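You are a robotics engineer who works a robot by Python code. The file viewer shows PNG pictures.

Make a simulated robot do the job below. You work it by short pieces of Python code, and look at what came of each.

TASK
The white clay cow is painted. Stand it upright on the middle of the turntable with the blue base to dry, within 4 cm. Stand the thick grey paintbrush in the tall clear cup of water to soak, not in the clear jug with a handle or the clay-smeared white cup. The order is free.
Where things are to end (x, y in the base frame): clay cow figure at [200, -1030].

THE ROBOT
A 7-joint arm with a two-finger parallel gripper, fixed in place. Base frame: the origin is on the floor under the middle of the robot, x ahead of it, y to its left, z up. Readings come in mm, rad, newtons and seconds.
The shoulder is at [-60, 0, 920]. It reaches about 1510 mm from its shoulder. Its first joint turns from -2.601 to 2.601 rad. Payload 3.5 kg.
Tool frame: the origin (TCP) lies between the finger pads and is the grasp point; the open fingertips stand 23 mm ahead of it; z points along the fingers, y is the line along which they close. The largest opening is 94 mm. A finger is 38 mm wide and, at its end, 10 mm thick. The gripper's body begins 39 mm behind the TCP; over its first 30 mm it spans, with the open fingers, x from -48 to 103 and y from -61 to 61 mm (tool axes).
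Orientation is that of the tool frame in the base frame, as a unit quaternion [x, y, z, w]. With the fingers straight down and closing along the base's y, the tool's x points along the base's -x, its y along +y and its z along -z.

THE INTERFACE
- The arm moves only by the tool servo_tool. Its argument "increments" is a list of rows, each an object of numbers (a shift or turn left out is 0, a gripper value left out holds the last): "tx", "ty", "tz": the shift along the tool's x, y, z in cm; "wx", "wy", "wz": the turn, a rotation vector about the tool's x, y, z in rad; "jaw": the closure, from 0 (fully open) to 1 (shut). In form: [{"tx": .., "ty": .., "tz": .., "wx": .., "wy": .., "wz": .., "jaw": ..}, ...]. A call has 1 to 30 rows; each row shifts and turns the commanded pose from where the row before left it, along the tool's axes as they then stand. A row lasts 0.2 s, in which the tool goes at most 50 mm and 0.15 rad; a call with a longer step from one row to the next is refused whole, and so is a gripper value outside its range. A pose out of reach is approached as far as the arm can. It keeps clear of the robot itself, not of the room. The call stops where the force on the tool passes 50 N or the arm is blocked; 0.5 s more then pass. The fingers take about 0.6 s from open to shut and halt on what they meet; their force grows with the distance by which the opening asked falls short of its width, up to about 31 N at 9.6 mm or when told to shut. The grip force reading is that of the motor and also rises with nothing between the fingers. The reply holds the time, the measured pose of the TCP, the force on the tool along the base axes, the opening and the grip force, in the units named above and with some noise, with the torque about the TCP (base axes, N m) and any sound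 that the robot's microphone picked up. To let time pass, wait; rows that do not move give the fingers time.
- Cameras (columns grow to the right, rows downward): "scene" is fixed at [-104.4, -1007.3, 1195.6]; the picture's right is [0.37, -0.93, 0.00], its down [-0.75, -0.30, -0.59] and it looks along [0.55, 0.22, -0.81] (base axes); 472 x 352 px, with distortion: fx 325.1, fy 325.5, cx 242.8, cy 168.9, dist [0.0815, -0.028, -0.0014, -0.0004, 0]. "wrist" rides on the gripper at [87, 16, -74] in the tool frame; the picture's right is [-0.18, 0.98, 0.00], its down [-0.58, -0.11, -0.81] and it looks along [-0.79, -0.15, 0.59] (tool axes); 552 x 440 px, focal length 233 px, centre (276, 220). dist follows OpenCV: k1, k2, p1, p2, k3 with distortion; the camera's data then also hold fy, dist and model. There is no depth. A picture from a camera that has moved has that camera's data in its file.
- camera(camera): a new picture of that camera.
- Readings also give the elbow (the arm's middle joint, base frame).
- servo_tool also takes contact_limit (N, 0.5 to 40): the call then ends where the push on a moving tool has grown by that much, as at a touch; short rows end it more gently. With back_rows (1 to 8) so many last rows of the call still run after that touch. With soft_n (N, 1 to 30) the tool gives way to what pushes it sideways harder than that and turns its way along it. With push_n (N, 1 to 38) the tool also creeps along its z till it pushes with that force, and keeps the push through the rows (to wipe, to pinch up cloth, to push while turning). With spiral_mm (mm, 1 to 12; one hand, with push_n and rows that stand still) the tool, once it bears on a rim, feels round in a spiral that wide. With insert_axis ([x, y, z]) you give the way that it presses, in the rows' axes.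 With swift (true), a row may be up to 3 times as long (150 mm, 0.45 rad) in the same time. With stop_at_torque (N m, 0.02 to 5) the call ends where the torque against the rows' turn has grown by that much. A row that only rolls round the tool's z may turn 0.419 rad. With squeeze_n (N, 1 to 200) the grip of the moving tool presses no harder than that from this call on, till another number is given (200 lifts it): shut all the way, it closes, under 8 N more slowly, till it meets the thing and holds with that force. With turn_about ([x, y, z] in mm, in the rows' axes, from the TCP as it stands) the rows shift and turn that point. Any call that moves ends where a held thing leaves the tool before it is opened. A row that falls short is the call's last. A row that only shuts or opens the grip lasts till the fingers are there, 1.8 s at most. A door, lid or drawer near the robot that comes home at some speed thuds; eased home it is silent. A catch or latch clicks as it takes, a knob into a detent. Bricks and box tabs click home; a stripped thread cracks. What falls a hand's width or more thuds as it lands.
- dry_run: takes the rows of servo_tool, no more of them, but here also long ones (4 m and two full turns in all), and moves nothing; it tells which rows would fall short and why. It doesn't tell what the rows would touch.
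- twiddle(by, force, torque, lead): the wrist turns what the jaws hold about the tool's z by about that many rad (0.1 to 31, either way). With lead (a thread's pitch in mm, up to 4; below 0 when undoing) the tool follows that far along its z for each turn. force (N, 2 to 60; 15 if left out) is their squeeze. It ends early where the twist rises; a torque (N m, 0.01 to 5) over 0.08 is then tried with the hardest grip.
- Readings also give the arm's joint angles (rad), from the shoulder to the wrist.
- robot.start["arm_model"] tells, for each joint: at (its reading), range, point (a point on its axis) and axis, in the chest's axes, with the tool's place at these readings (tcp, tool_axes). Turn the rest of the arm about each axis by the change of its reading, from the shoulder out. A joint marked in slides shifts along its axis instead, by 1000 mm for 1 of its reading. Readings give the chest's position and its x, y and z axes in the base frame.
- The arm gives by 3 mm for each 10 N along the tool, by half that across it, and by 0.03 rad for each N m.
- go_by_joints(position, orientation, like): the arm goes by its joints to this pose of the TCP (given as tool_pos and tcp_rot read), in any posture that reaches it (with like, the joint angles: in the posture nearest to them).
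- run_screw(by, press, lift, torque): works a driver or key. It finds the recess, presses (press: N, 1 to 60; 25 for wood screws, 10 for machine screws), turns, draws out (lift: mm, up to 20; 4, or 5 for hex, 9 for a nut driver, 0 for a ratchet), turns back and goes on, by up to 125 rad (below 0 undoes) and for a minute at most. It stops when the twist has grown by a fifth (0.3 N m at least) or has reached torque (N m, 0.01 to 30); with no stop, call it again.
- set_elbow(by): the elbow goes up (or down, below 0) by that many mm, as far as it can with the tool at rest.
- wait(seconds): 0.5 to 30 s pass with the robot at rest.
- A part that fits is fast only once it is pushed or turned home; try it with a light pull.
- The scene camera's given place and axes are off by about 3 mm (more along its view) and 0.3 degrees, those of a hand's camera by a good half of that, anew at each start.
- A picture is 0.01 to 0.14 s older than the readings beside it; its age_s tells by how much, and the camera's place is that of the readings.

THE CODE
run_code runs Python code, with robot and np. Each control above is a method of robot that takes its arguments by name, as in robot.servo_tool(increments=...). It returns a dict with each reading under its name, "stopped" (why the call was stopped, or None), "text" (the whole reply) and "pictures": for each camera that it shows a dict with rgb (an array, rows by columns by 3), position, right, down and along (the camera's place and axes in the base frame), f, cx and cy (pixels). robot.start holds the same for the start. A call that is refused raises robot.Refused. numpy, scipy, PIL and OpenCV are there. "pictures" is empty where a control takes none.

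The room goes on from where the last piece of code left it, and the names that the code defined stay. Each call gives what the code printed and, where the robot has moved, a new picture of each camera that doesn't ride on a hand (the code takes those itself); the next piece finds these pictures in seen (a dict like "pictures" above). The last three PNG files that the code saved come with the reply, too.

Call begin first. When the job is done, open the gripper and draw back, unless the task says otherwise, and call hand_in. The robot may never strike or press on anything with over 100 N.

Request:
begin()

```text
The code runs in /workdir/runs/start0.
clock: 0.0
tool_pos: [22.5, -674.9, 555.5]
tcp_rot: [0.0, 1.0, 0.001, 0.0]
contact_force: [0.1, -0.1, 0.5]
moment: [0.03, 0.01, 0.01]
grip_width: 94.1
grip_force: 0.0
joint angles: [1.449, 1.297, 0.096, 0.07, 0.0, -1.297, -1.449]
elbow: [13.0, -580.2, 756.2]
chest position: [-61.3, -1.1, 918.7]
chest axes: [[1.0, 0.0, 0.0007], [0.0, 1.0, 0.0009], [-0.0007, -0.0009, 1.0]]
at 0 s; pictures: scene
```

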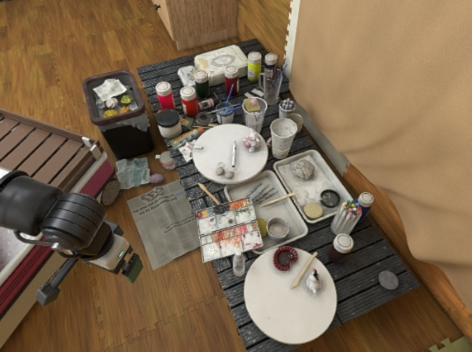

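```python
from PIL import Image
import cv2, json
print({k:v for k,v in robot.start.items() if k not in ('pictures','text')})
p=robot.start['pictures']['scene']
print({k:v for k,v in p.items() if k!='rgb'})
im=Image.fromarray(p['rgb'])
im.resize((1416,1056),Image.LANCZOS).save('s.png')
im.crop((140,30,340,200)).resize((1200,1020),Image.LANCZOS).save('s2.png')
r=robot.camera(camera='wrist')
w=r['pictures']['wrist']
print({k:v for k,v in w.items() if k!='rgb'})
Image.fromarray(w['rgb']).resize((1104,880),Image.LANCZOS).save('w.png')
```

```text
{'stopped': None, 'clock': 0.0, 'tool_pos': [22.5, -674.9, 555.5], 'tcp_rot': [0.0, 1.0, 0.001, 0.0], 'contact_force': [0.1, -0.1, 0.5], 'moment': [0.03, 0.01, 0.01], 'grip_width': 94.1, 'grip_force': 0.0, 'joint angles': [1.449, 1.297, 0.096, 0.07, 0.0, -1.297, -1.449], 'elbow': [13.0, -580.2, 756.2], 'chest position': [-61.3, -1.1, 918.7], 'chest axes': [[1.0, 0.0, 0.0007], [0.0, 1.0, 0.0009], [-0.0007, -0.0009, 1.0]], 'arm_model': {'at': [1.44897, 1.29626, 0.09599, 0.07016, -0.00017, -1.29626, -1.44897], 'range': [[-2.56563, 2.56563], [0.66323, 2.40855], [0.0, 0.40143], [0.0, 0.40143], [-2.86234, 2.86234], [-2.00713, 2.00713], [-3.00197, 3.00197]], 'point': [[0.5, 0.7, -129.0], [0.6, 0.9, 1.0], [60.8, -492.2, -138.5], [71.4, -578.4, -162.9], [71.4, -578.4, -162.9], [83.0, -674.0, -189.9], [83.0, -674.1, -254.9]], 'axis': [[-0.0007, -0.0009, -1.0], [-0.9926, -0.1214, 0.0008], [0.1167, -0.9557, -0.2703], [0.1167, -0.9557, -0.2703], [0.1167, -0.9557, -0.2703], [-0.9926, -0.1215, 0.0009], [-0.0008, -0.0009, -1.0]], 'slides': [False, False, True, True, False, False, False], 'tcp': [82.9, -674.2, -361.9], 'tool_axes': [[-1.0, 0.0, 0.0008], [0.0, 1.0, -0.0009], [-0.0008, -0.0009, -1.0]]}}
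{'position': array([ -104.4, -1007.3,  1195.6]), 'right': array([ 0.3656, -0.9308,  0.    ]), 'down': array([-0.7512, -0.2951, -0.5904]), 'along': array([ 0.5496,  0.2159, -0.8071]), 'f': 325.1, 'cx': 242.8, 'cy': 168.9, 'fy': 325.5, 'dist': array([ 0.0815, -0.028 , -0.0014, -0.0004,  0.    ]), 'model': 'radial', 'age_s': 0.045}
{'position': array([ -62.9, -661.1,  629.4]), 'right': array([ 0.1843,  0.9829, -0.    ]), 'down': array([ 0.5802, -0.1089,  0.8071]), 'along': array([ 0.7934, -0.1488, -0.5904]), 'f': 232.8, 'cx': 276.0, 'cy': 220.0, 'age_s': 0.045}
at 0 s; pictures: s.png, s2.png, w.png
```

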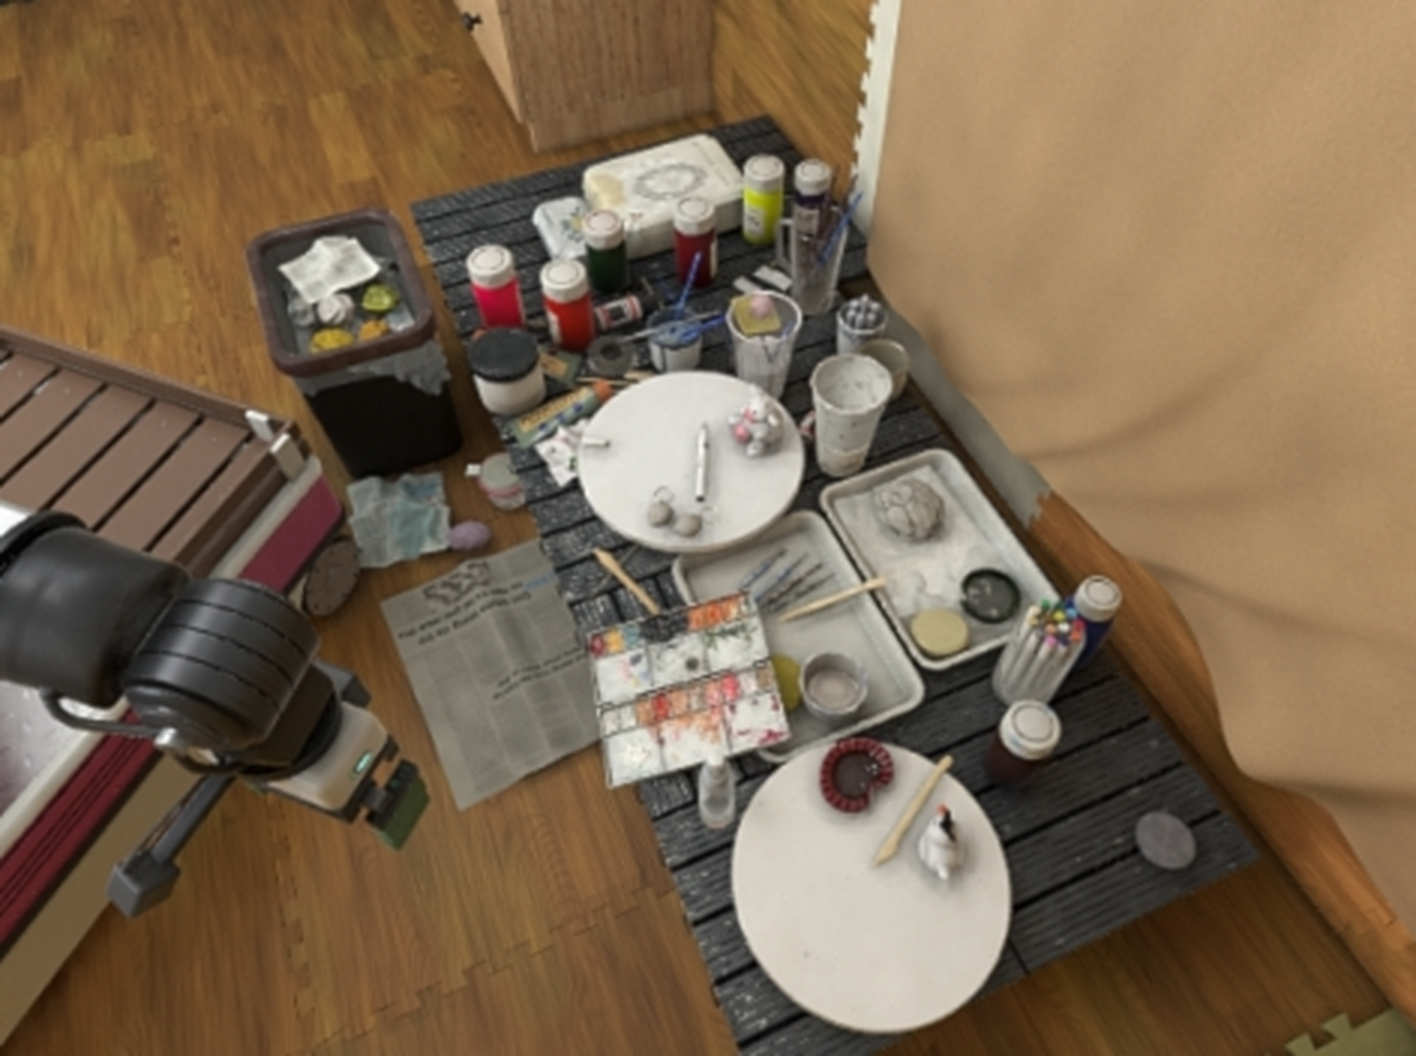

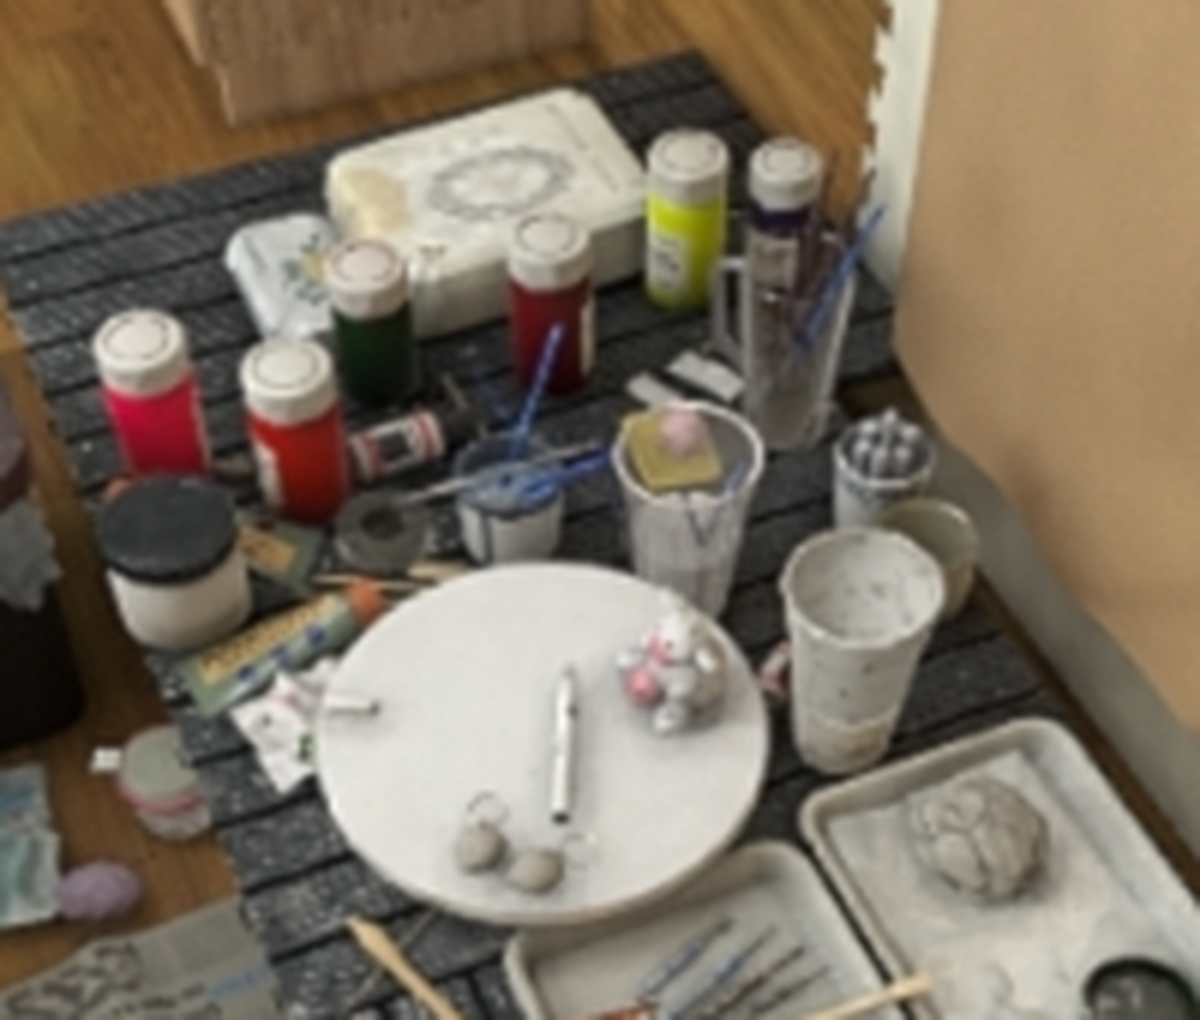

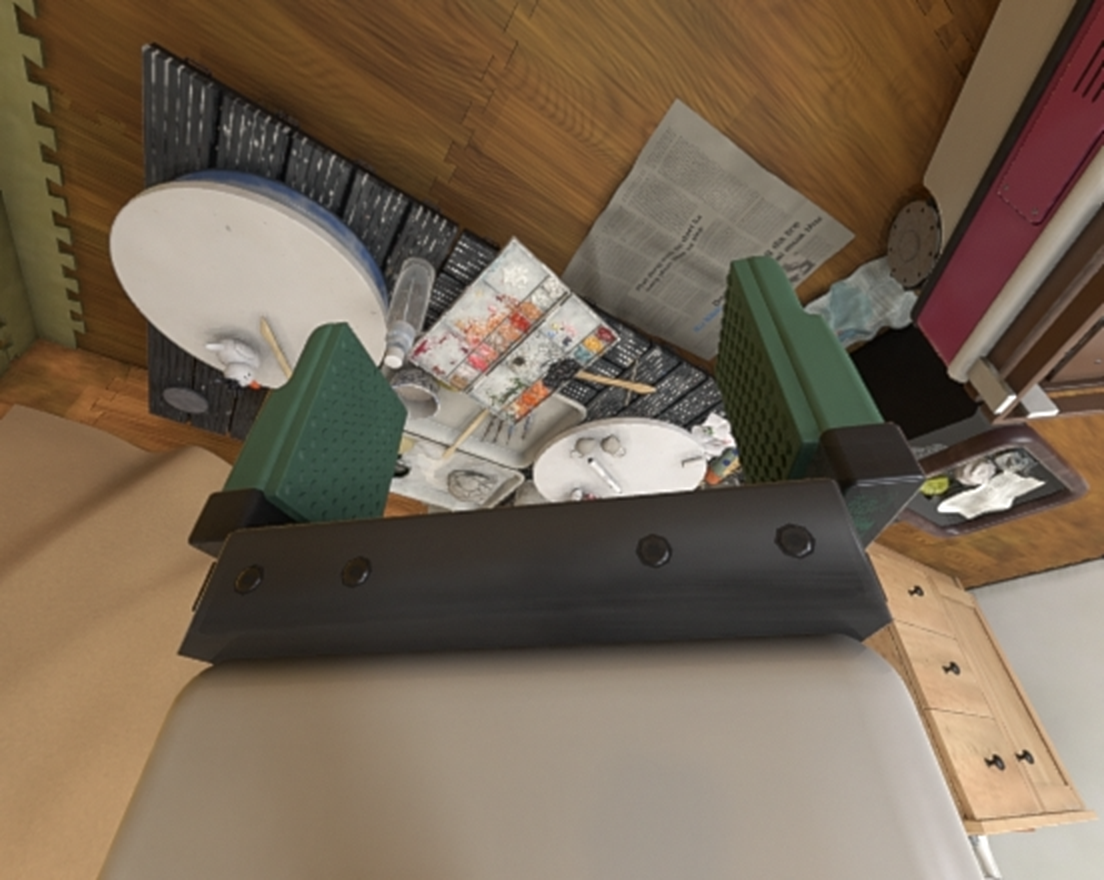

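```python
from scipy.spatial.transform import Rotation as R
np.set_printoptions(precision=3,suppress=True)
def ray(p,u,v):
    fx=p['f']; fy=p.get('fy',fx)
    if 'dist' in p and p['dist'] is not None:
        K=np.array([[fx,0,p['cx']],[0,fy,p['cy']],[0,0,1]])
        x,y=cv2.undistortPoints(np.array([[[u,v]]],float),K,np.array(p['dist'],float))[0,0]
    else:
        x=(u-p['cx'])/fx; y=(v-p['cy'])/fy
    d=np.array(p['along'])+x*np.array(p['right'])+y*np.array(p['down'])
    return np.array(p['position'],float), d/np.linalg.norm(d)
def onz(p,u,v,z):
    o,d=ray(p,u,v); return o+d*(z-o[2])/d[2]
def proj(p,X):
    X=np.atleast_2d(np.array(X,float))-np.array(p['position'])
    c=np.stack([X@p['right'],X@p['down'],X@p['along']],1)
    fx=p['f']; fy=p.get('fy',fx)
    K=np.array([[fx,0,p['cx']],[0,fy,p['cy']],[0,0,1]])
    dist=np.array(p['dist'],float) if p.get('dist') is not None else np.zeros(5)
    return cv2.projectPoints(c,np.zeros(3),np.zeros(3),K,dist)[0][:,0]
def tri(obs):
    A=np.zeros((3,3));b=np.zeros(3);rs=[]
    for p,u,v in obs:
        o,d=ray(p,u,v);M=np.eye(3)-np.outer(d,d);A+=M;b+=M@o;rs.append((o,M))
    X=np.linalg.solve(A,b)
    return X,[float(np.linalg.norm(M@(X-o))) for o,M in rs]
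def crop(p,box,name,s=None,grid=True):
    from PIL import ImageDraw
    x0,y0,x1,y1=box
    if s is None: s=int(min(1300/(x1-x0),1100/(y1-y0)))
    im=Image.fromarray(p['rgb']).crop(box).resize(((x1-x0)*s,(y1-y0)*s),Image.BICUBIC)
    if grid:
        d=ImageDraw.Draw(im)
        st=10 if (x1-x0)<=220 else 20 if (x1-x0)<400 else 50
        for x in range((x0//st+1)*st,x1,st):
            X=(x-x0+.5)*s; d.line([(X,0),(X,8)],fill=(255,255,0)); d.text((X+2,8),str(x),fill=(255,255,0))
        for y in range((y0//st+1)*st,y1,st):
            Y=(y-y0+.5)*s; d.line([(0,Y),(8,Y)],fill=(255,255,0)); d.text((10,Y-5),str(y),fill=(255,255,0))
    im.save(name); return s
S0=robot.start['pictures']['scene']; W0=w
for z in (100,150,200,250,300):
    print(z,onz(S0,290.3,295,z),onz(S0,230,153,z),onz(S0,252,143,z))
print(tri([(S0,313.5,281),(W0,117,178)]))
print(tri([(S0,219.5,171),(W0,305.5,222)]))
print(tri([(S0,388,280),(W0,92,200)]))
print(tri([(S0,268.5,318.3),(W0,113.5,114)]))
```

```text
100 [  229.157 -1040.867   100.   ] [ 700.657 -631.529  100.   ] [ 788.693 -700.257  100.   ]
150 [  213.935 -1039.335   150.   ] [ 663.917 -648.678  150.   ] [ 747.935 -714.269  150.   ]
200 [  198.712 -1037.803   200.   ] [ 627.176 -665.827  200.   ] [ 707.176 -728.282  200.   ]
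250 [  183.489 -1036.271   250.   ] [ 590.436 -682.977  250.   ] [ 666.418 -742.294  250.   ]
300 [  168.267 -1034.739   300.   ] [ 553.695 -700.126  300.   ] [ 625.66  -756.307  300.   ]
(array([  244.824, -1089.925,   234.976]), [5.461221813918333, 5.461221813918424])
(array([ 513.956, -675.183,  223.455]), [4.623943801637083, 4.623943801637135])
(array([  361.775, -1305.881,   165.294]), [3.5356720069062955, 3.535672006906258])
(array([ 110.906, -998.783,  217.411]), [1.4617887320212373, 1.4617887320212595])
at 0 s; pictures: none, as the robot has not moved
```

```python
state={'r':robot.start}
def upd(r):
    state['r']=r; return r
def pose():
    r=state['r']; return np.array(r['tool_pos'],float), R.from_quat(r['tcp_rot'])
def show(r=None):
    r=r or state['r']
    print({k:r.get(k) for k in ('clock','stopped','tool_pos','tcp_rot','contact_force','moment','grip_width','grip_force','joint angles')})
def rows_to(P,Q,P0=None,Q0=None,step=40,astep=0.12,jaw=None):
    if P0 is None: P0,Q0=pose()
    P=np.array(P,float)
    dr=(Q0.inv()*Q).as_rotvec()
    n=int(max(1,np.ceil(np.linalg.norm(P-P0)/step),np.ceil(np.linalg.norm(dr)/astep)))
    rows=[]
    for i in range(n):
        Qi=Q0*R.from_rotvec(dr*i/n)
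        t=Qi.inv().apply((P-P0)/n)/10
        row=dict(tx=t[0],ty=t[1],tz=t[2],wx=dr[0]/n,wy=dr[1]/n,wz=dr[2]/n)
        row={k:float(v) for k,v in row.items()}
        if jaw is not None: row['jaw']=jaw
        rows.append(row)
    return rows
def move(P,Q=None,step=40,astep=0.12,verbose=True,**kw):
    if Q is None: Q=pose()[1]
    rows=rows_to(P,Q,step=step,astep=astep)
    for i in range(0,len(rows),30):
        r=upd(robot.servo_tool(increments=rows[i:i+30],**kw))
        if r['stopped']: 
            print('STOPPED',r['stopped']); break
    if verbose:
        p,q=pose(); print('pos',p,'err',p-np.array(P),'rot err',round(float((q.inv()*Q).magnitude()),4),'F',r['contact_force'],'w',r['grip_width'],'J',r['joint angles'])
    return r
def dry(P,Q,P0=None,Q0=None):
    rows=rows_to(P,Q,P0,Q0,step=150,astep=0.3)
    r=robot.dry_run(increments=rows); print(r['text']); return r
def down(yaw=0,pitch=0,roll=0):
    # yaw: heading (deg) of tool -x (direction camera looks); pitch>0: fingers tilt toward the heading; 
    return R.from_euler('z',yaw,degrees=True)*R.from_euler('y',-pitch,degrees=True)*R.from_euler('x',roll,degrees=True)*R.from_quat([0,1,0,0])
pics={}
def snap(name,cam='wrist',s=2):
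    r=robot.camera(camera=cam); p=r['pictures'][cam]; pics[name]=p
    if 'tool_pos' in r: upd(r)
    Image.fromarray(p['rgb']).resize((p['rgb'].shape[1]*s,p['rgb'].shape[0]*s),Image.BICUBIC).save(name+'.png'); return p
print(down(0,20).as_matrix())
dry([450,-720,540],down(0,0))
move([450,-720,540],down(0,0))
p=snap('w1')
```

```text
[[-0.94   0.     0.342]
 [ 0.     1.     0.   ]
 [-0.342  0.    -0.94 ]]
every row is in reach
pos [ 451.3 -720.1  540.2] err [ 1.3 -0.1  0.2] rot err 0.0028 F [-0.1, 0.1, 0.3] w 94.1 J [0.953, 1.342, 0.194, 0.171, 0.002, -1.342, -0.953]
at 3 s; pictures: scene, w1.png
```

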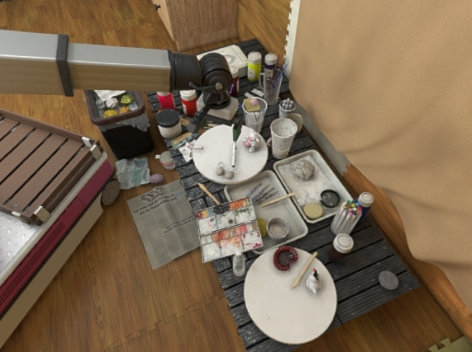

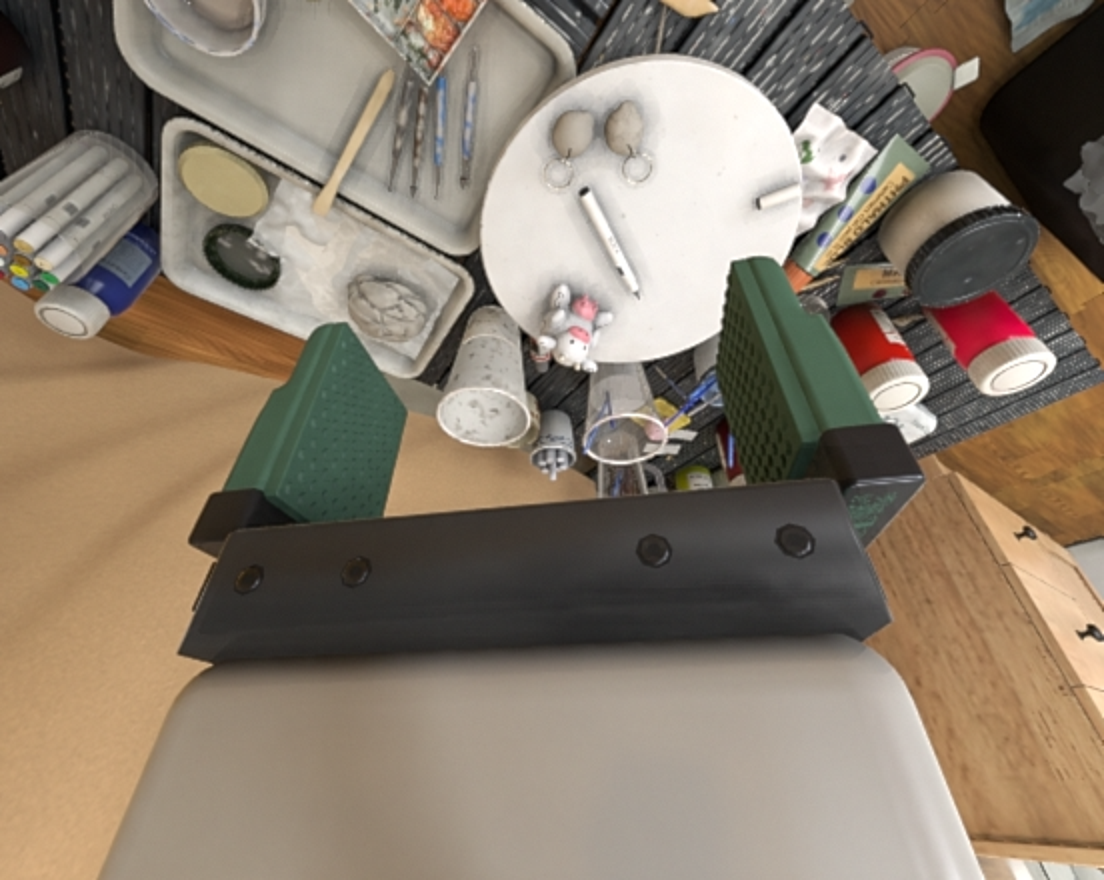

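```python
W1=pics['w1']
print('cow',tri([(S0,252,143),(W1,287,164)]))
print('clear cup rim',tri([(S0,254.5,105),(W1,313,218)]))
print('white cup rim',tri([(S0,283.5,127),(W1,242,207)]))
print('pen tip',tri([(S0,233.5,166.5),(W1,292,95)]))
move([640,-590,540],down(0,0))
p=snap('w2')
```

```text
cow (array([ 671.966, -740.718,  245.724]), [1.601027273670905, 1.6010272736707292])
clear cup rim (array([ 818.7  , -697.088,  288.008]), [6.6126039027364625, 6.612603902736245])
white cup rim (array([ 725.173, -842.888,  308.915]), [6.68959532105767, 6.689595321057951])
pen tip (array([ 547.791, -713.735,  233.341]), [0.6834542983577943, 0.6834542983578646])
pos [ 634.2 -591.3  542.1] err [-5.8 -1.3  2.1] rot err 0.002 F [-0.6, -1.0, 0.8] w 94.1 J [0.705, 1.349, 0.208, 0.187, -0.002, -1.351, -0.703]
at 5 s; pictures: scene, w2.png
```

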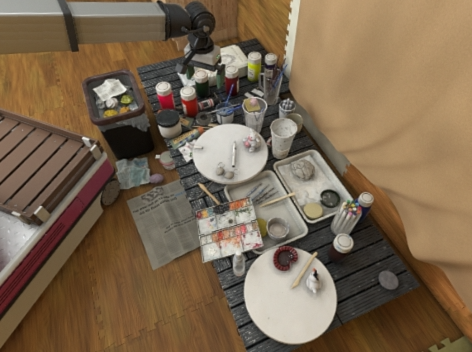

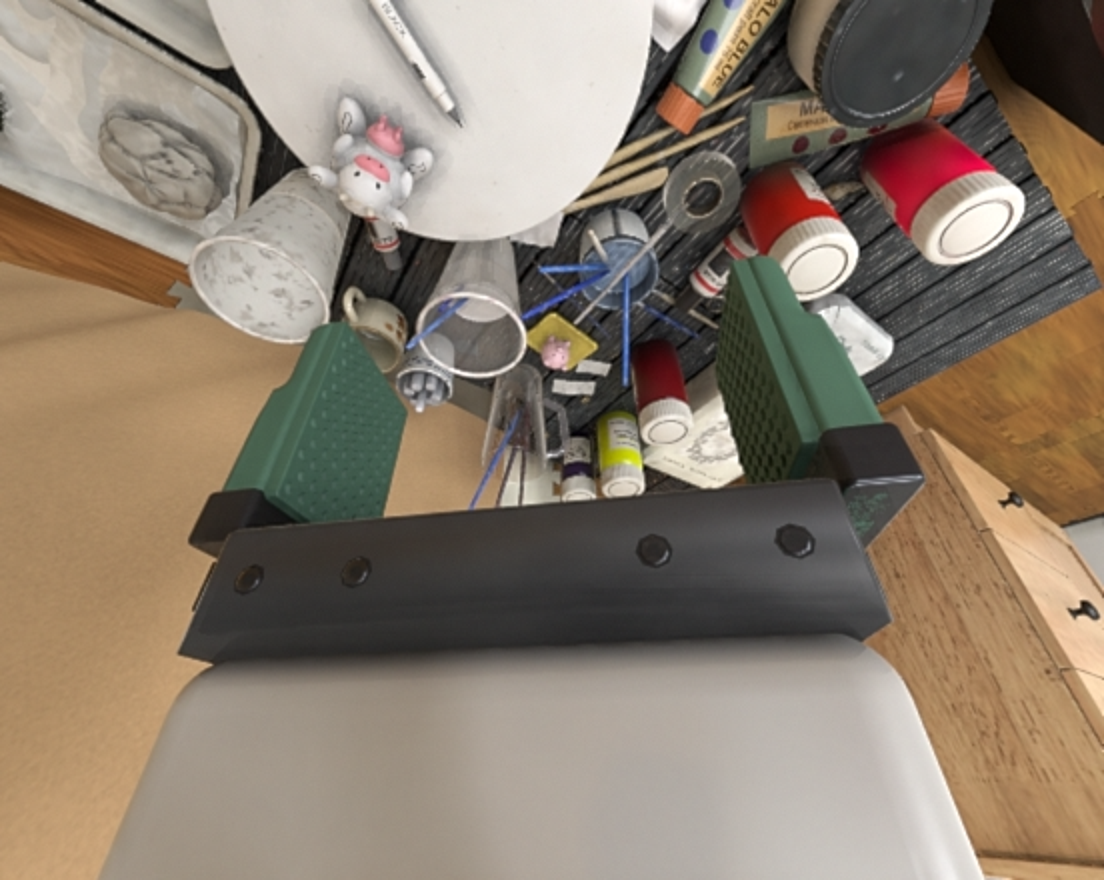

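```python
show()
crop(pics['w2'],(190,80,380,230),'c1.png')
move([770,-540,500],down(0,0))
r=upd(robot.wait(seconds=0.5)); show()
p=snap('w3')
crop(pics['w3'],(180,30,400,220),'c2.png')
```

```text
{'clock': 5.0, 'stopped': None, 'tool_pos': [634.2, -591.3, 542.1], 'tcp_rot': [0.0, 1.0, 0.0, -0.001], 'contact_force': [-0.6, -1.0, 0.8], 'moment': [0.03, 0.02, 0.0], 'grip_width': 94.1, 'grip_force': 0.0, 'joint angles': [0.705, 1.349, 0.208, 0.187, -0.002, -1.351, -0.703]}
pos [ 774.8 -540.3  497.5] err [ 4.8 -0.3 -2.5] rot err 0.0045 F [-0.1, 0.1, -0.6] w 94.1 J [0.574, 1.325, 0.251, 0.232, -0.003, -1.326, -0.572]
{'clock': 6.9, 'stopped': None, 'tool_pos': [773.0, -537.0, 498.0], 'tcp_rot': [0.001, 1.0, 0.0, -0.001], 'contact_force': [-0.1, -0.4, -0.6], 'moment': [-0.02, 0.02, -0.02], 'grip_width': 94.1, 'grip_force': 0.1, 'joint angles': [0.574, 1.325, 0.251, 0.23, -0.002, -1.326, -0.574]}
at 7 s; pictures: scene, c1.png, w3.png, c2.png
```

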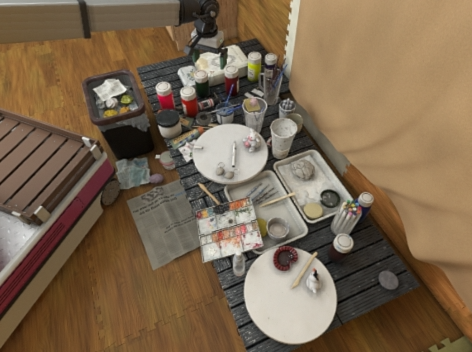

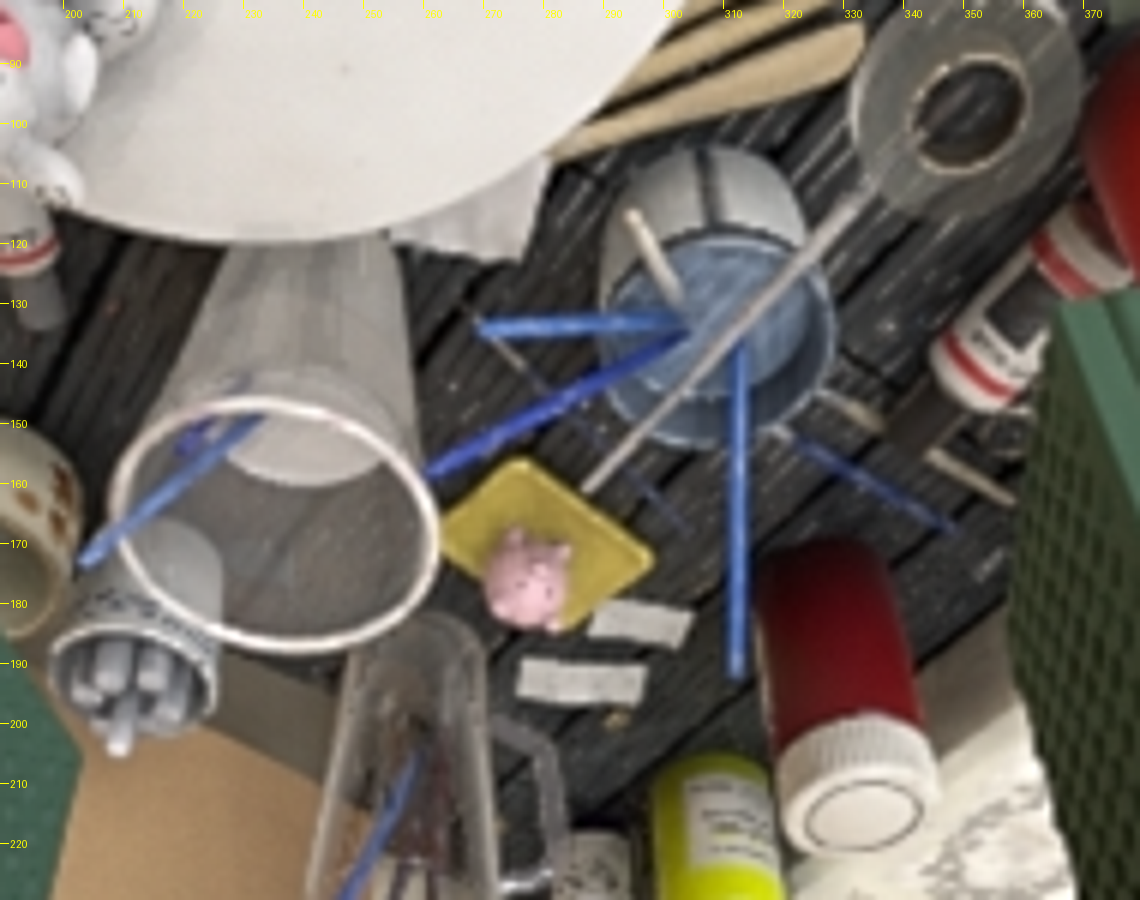

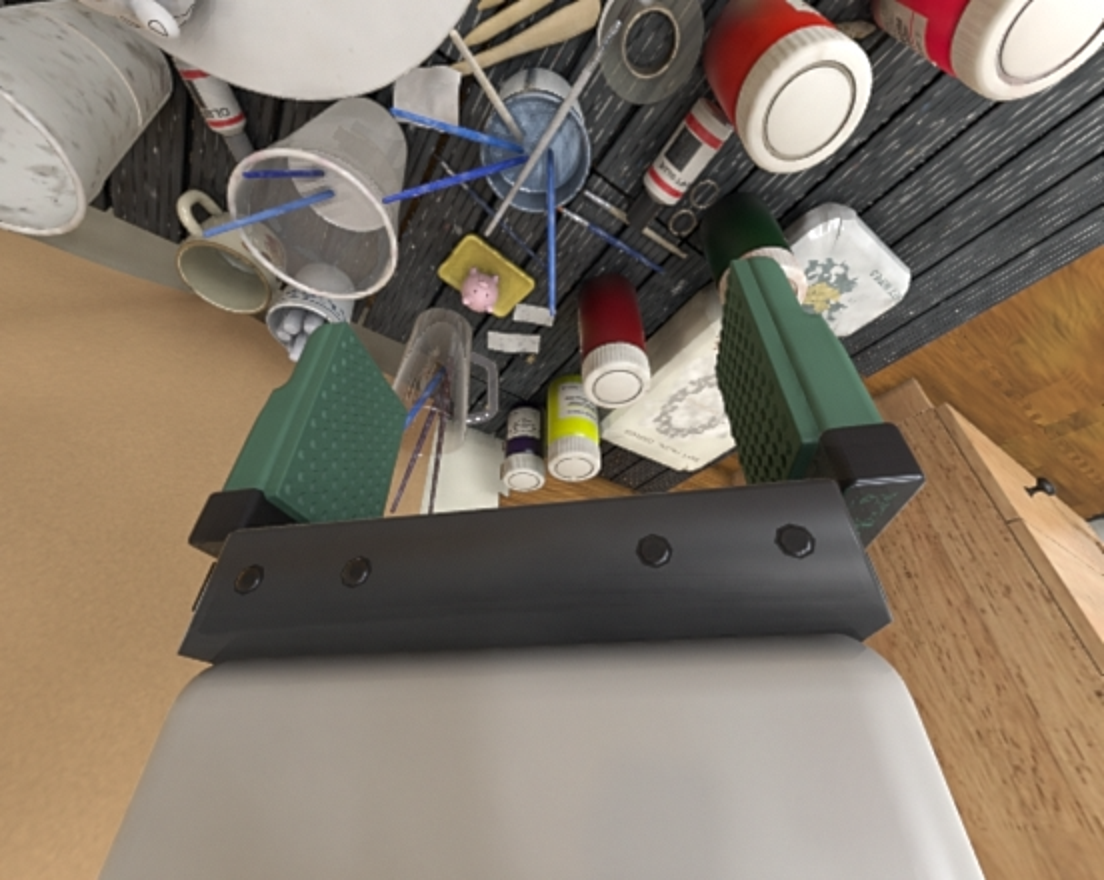

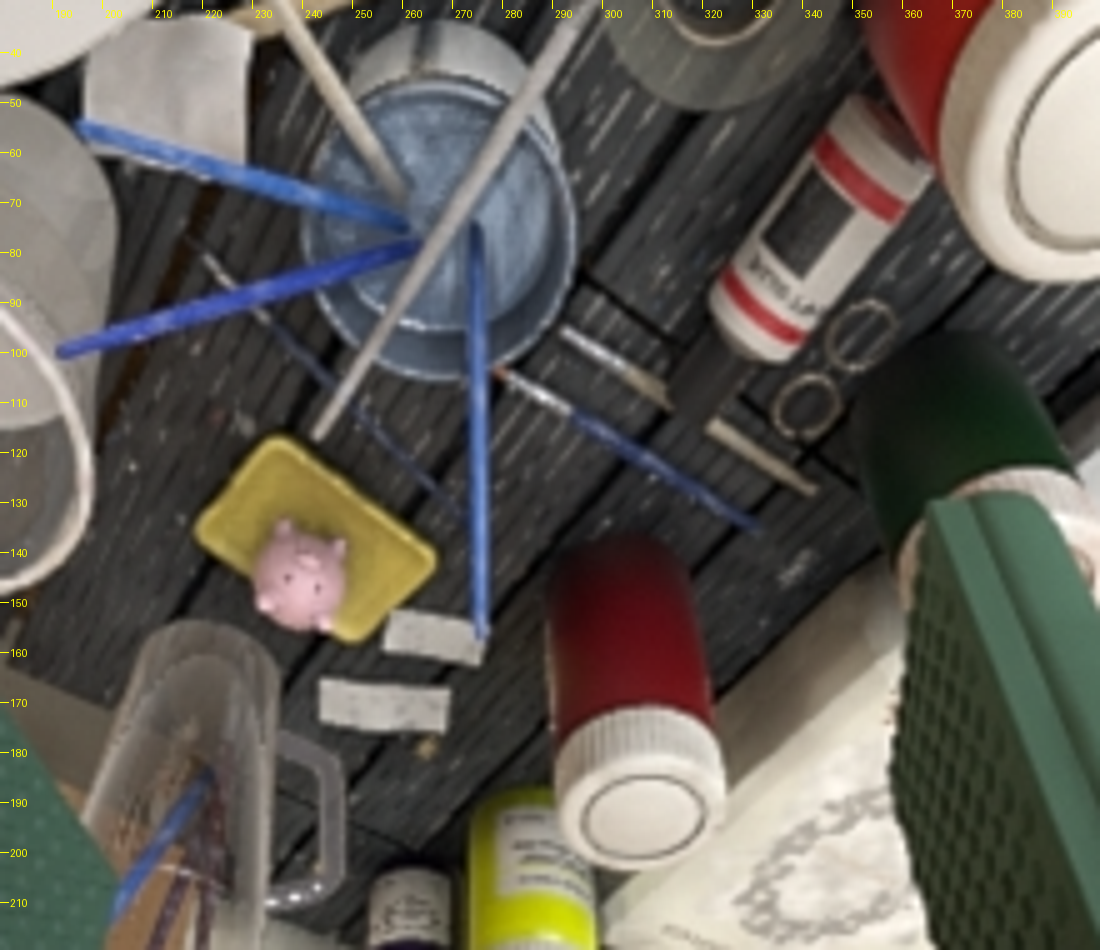

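```python
for i in range(4):
    r=upd(robot.wait(seconds=0.5)); print(r['tool_pos'],r['tcp_rot'],r['contact_force'])
print(pics['w3']['position'])
p=snap('w3b'); print(p['position'])
print(np.abs(p['rgb'].astype(int)-pics['w3']['rgb']).mean())
move([720,-500,450],down(0,0))
r=upd(robot.wait(seconds=1)); show()
p=snap('w4')
crop(pics['w4'],(130,20,400,240),'c2.png')
```

```text
[772.9, -537.1, 498.0] [0.001, 1.0, 0.0, -0.001] [0.0, 0.1, 1.3]
[772.9, -537.1, 498.0] [0.001, 1.0, 0.0, -0.001] [-0.2, 0.3, 0.3]
[772.9, -537.1, 498.0] [0.001, 1.0, 0.0, -0.001] [-0.6, 0.2, -0.7]
[772.9, -537.1, 498.0] [0.001, 1.0, 0.0, -0.001] [0.4, -0.4, -0.1]
[ 687.  -523.9  572.3]
[ 686.9 -524.   572.3]
1.715306598594642
pos [ 720.6 -500.6  448.7] err [ 0.6 -0.6 -1.3] rot err 0.0028 F [0.1, -0.3, 1.2] w 94.1 J [0.569, 1.26, 0.227, 0.206, -0.002, -1.26, -0.569]
{'clock': 10.9, 'stopped': None, 'tool_pos': [721.0, -500.8, 448.9], 'tcp_rot': [0.001, 1.0, 0.0, -0.001], 'contact_force': [-0.3, -0.4, 0.3], 'moment': [0.04, 0.02, -0.02], 'grip_width': 94.1, 'grip_force': 0.1, 'joint angles': [0.569, 1.26, 0.227, 0.208, -0.002, -1.262, -0.569]}
at 11 s; pictures: scene, w3b.png, w4.png, c2.png
```

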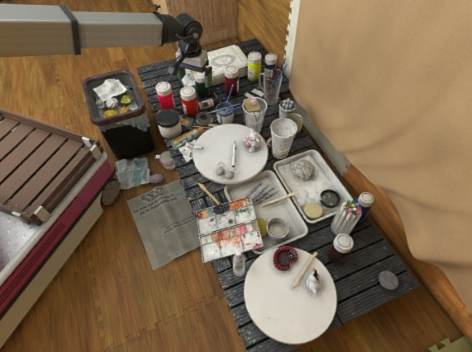

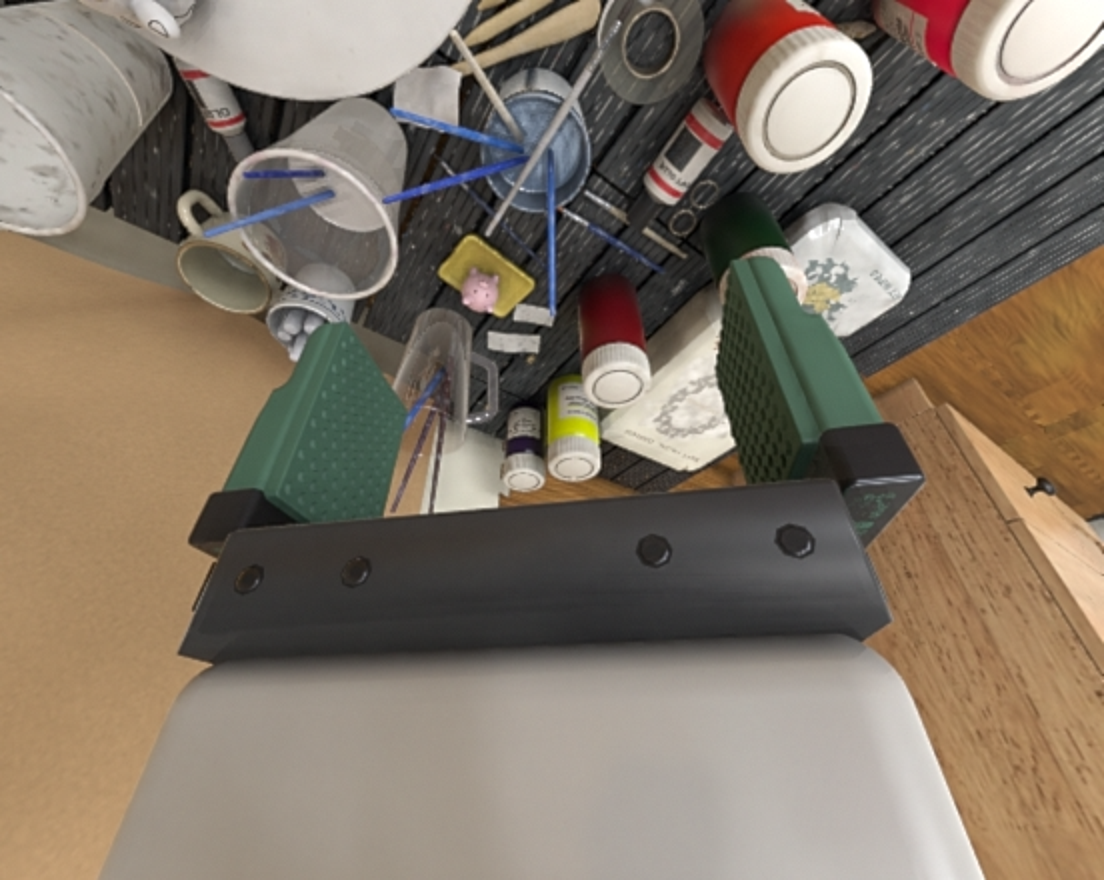

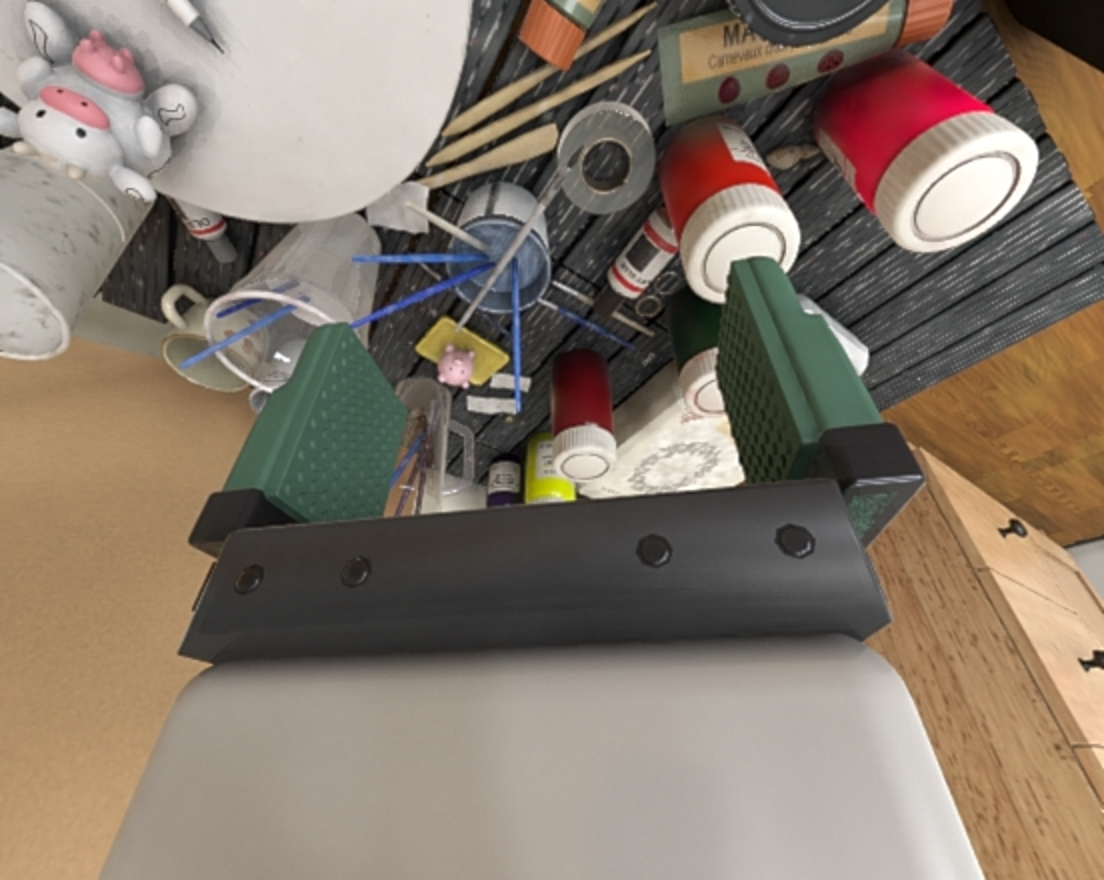

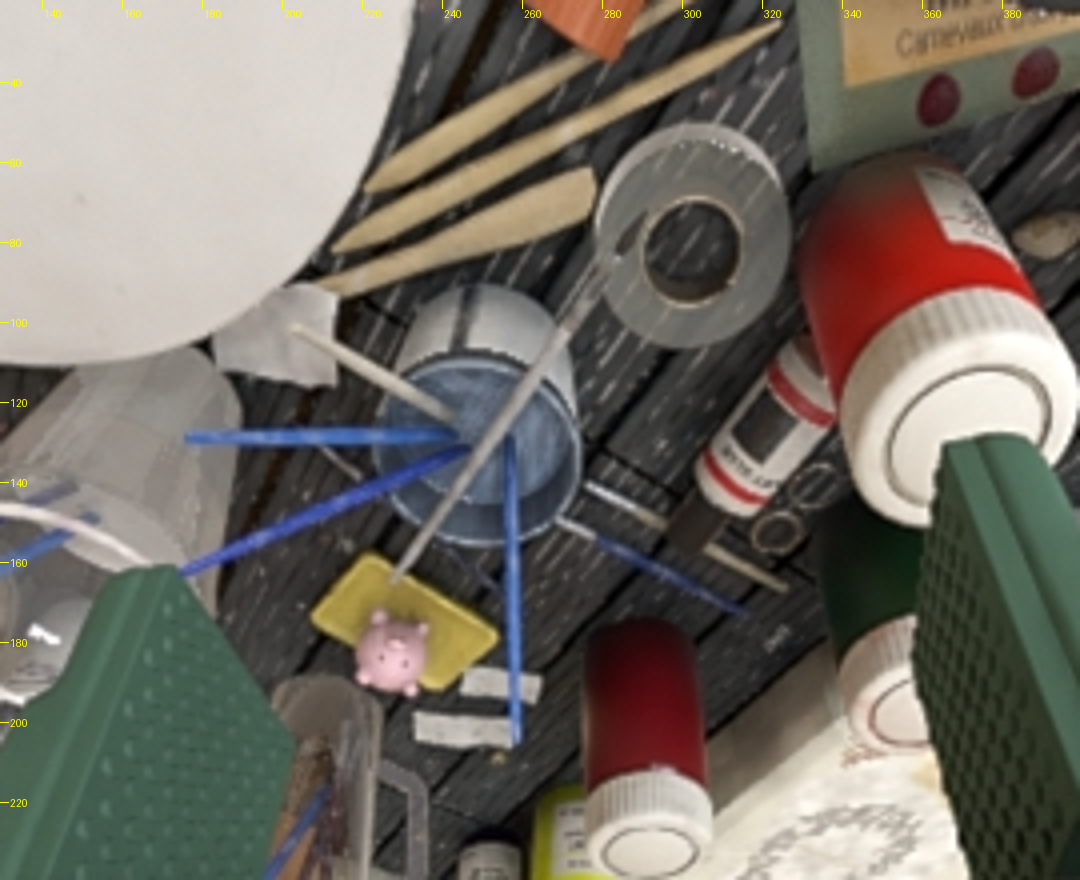

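```python
W2,W3,W4=pics['w2'],pics['w3b'],pics['w4']
pts=dict(
 handle=[(W2,287,161),(W3,243,117),(W4,228,164.5)],
 tip=[(W3,309.5,10),(W4,290,73)],
 A=[(W2,269,134),(W3,195.5,55),(W4,176,128.5)],
 B=[(W2,260,158),(W3,191.5,100),(W4,175,162.5)],
 C=[(W2,312,192),(W3,275.5,157),(W4,258.5,205)],
 cream=[(W2,294.5,115),(W3,227,16),(W4,202,101.5)],
 tallblue=[(W2,203,173.5),(W3,102,116.5),(W4,90.5,181.5)],
 redcap=[(W2,333,215.5),(W3,308.5,192.5),(W4,292.5,233)],
 orcap=[(W2,410,134),(W3,405,54),],
 pen=[(W1,319.5,149),(W2,231,63),(W4,111,26)],
)
for k,o in pts.items():
    X,e=tri(o); print(k,X,np.round(e,1))
crop(W3,(200,0,340,130),'c1.png')
crop(W3,(90,30,230,170),'c2.png')
```

```text
handle [ 877.06  -613.655  216.329] [0.7 0.8 0.2]
tip [ 780.099 -494.186  155.769] [1.8 1.8]
A [ 766.248 -628.347  278.308] [0.6 0.3 0.4]
B [ 809.351 -653.948  281.062] [1.2 0.4 0.8]
C [ 915.713 -567.666  279.845] [0.6 0.5 0.9]
cream [ 741.036 -583.411  280.406] [1.  0.6 1.1]
tallblue [ 793.132 -748.17   317.256] [0.5 0.4 0.6]
redcap [1001.743 -523.524  283.627] [1.1 0.5 1.6]
orcap [ 805.414 -405.32   282.105] [1.3 1.3]
pen [ 678.517 -671.885  210.097] [0.9 1.5 1.6]
at 11 s; pictures: c1.png, c2.png
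```

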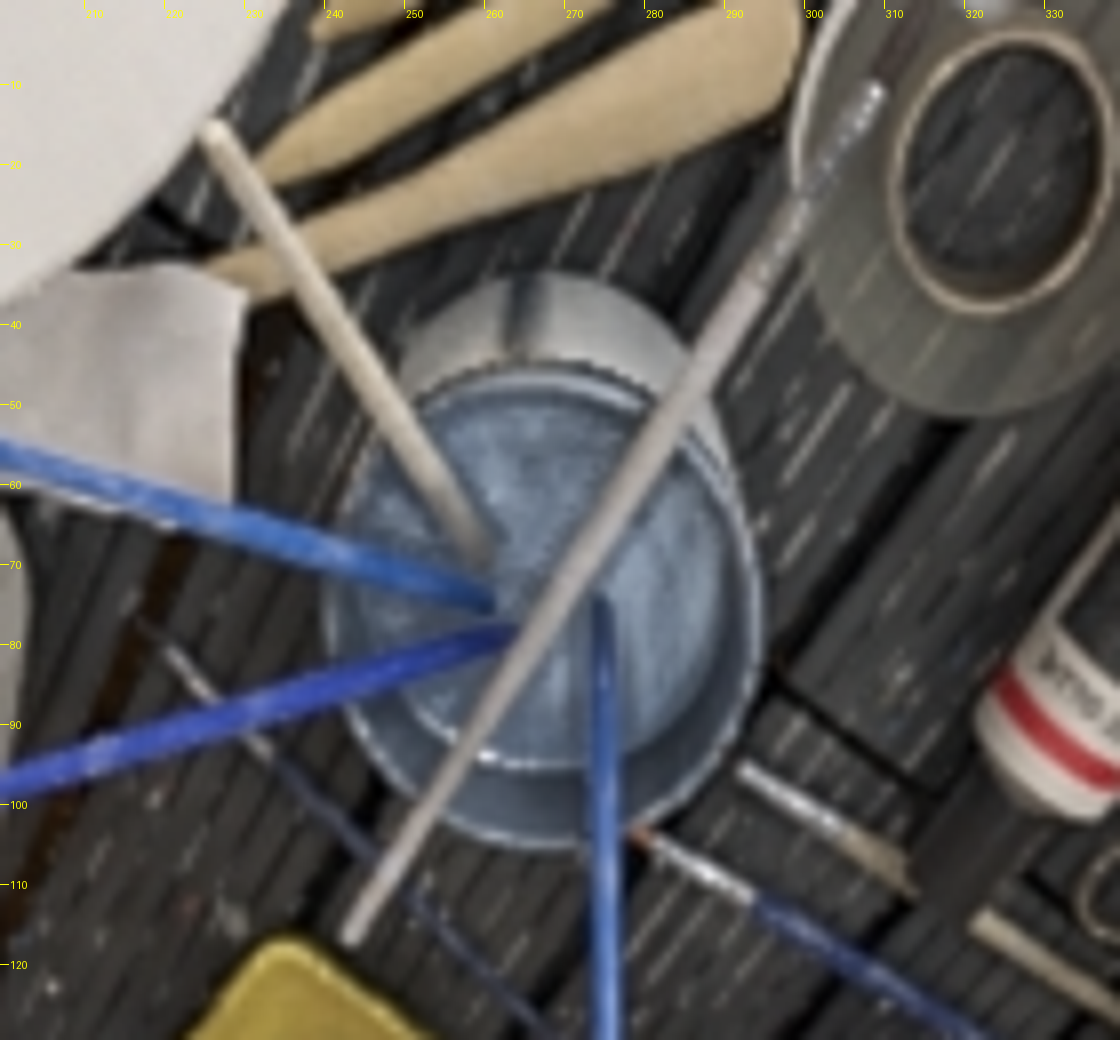

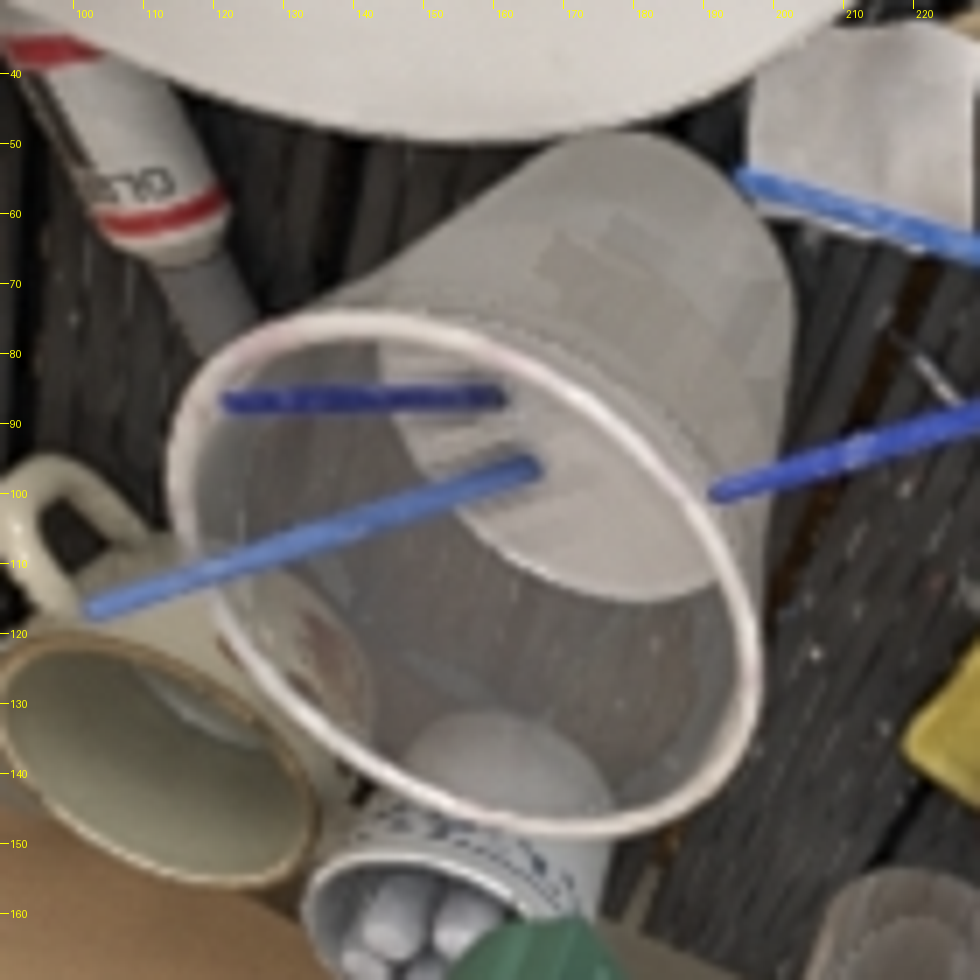

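```python
def go(P,Q=None,**kw):
    r=move(P,Q,verbose=False,**kw)
    if r['stopped']: show(); return r
    r=upd(robot.wait(seconds=0.5))
    p,q=pose(); Q=Q or q
    print('pos',p,'err',p-np.array(P),'rot err',round(float((q.inv()*Q).magnitude()),4),'F',r['contact_force'],'w',r['grip_width'],'J',r['joint angles'])
    return r
go([650,-640,450],down(-10,0))
go([610,-720,390],down(-10,0))
p=snap('w5')
go([560,-720,330],down(-10,0))
p=snap('w6')
crop(pics['w5'],(200,70,360,210),'c1.png')
```

```text
pos [ 652.7 -639.7  451.4] err [2.7 0.3 1.4] rot err 0.0119 F [0.0, -0.2, 0.2] w 94.1 J [0.733, 1.271, 0.241, 0.22, -0.002, -1.26, -0.564]
pos [ 606.9 -720.6  389.9] err [-3.1 -0.6 -0.1] rot err 0.0026 F [1.0, -0.1, 0.1] w 94.1 J [0.824, 1.222, 0.262, 0.243, 0.003, -1.22, -0.648]
pos [ 563.  -720.5  328.2] err [ 3.  -0.5 -1.8] rot err 0.0071 F [0.0, -0.2, -1.0] w 94.1 J [0.857, 1.157, 0.26, 0.241, -0.005, -1.159, -0.681]
at 16 s; pictures: scene, w5.png, w6.png, c1.png
```

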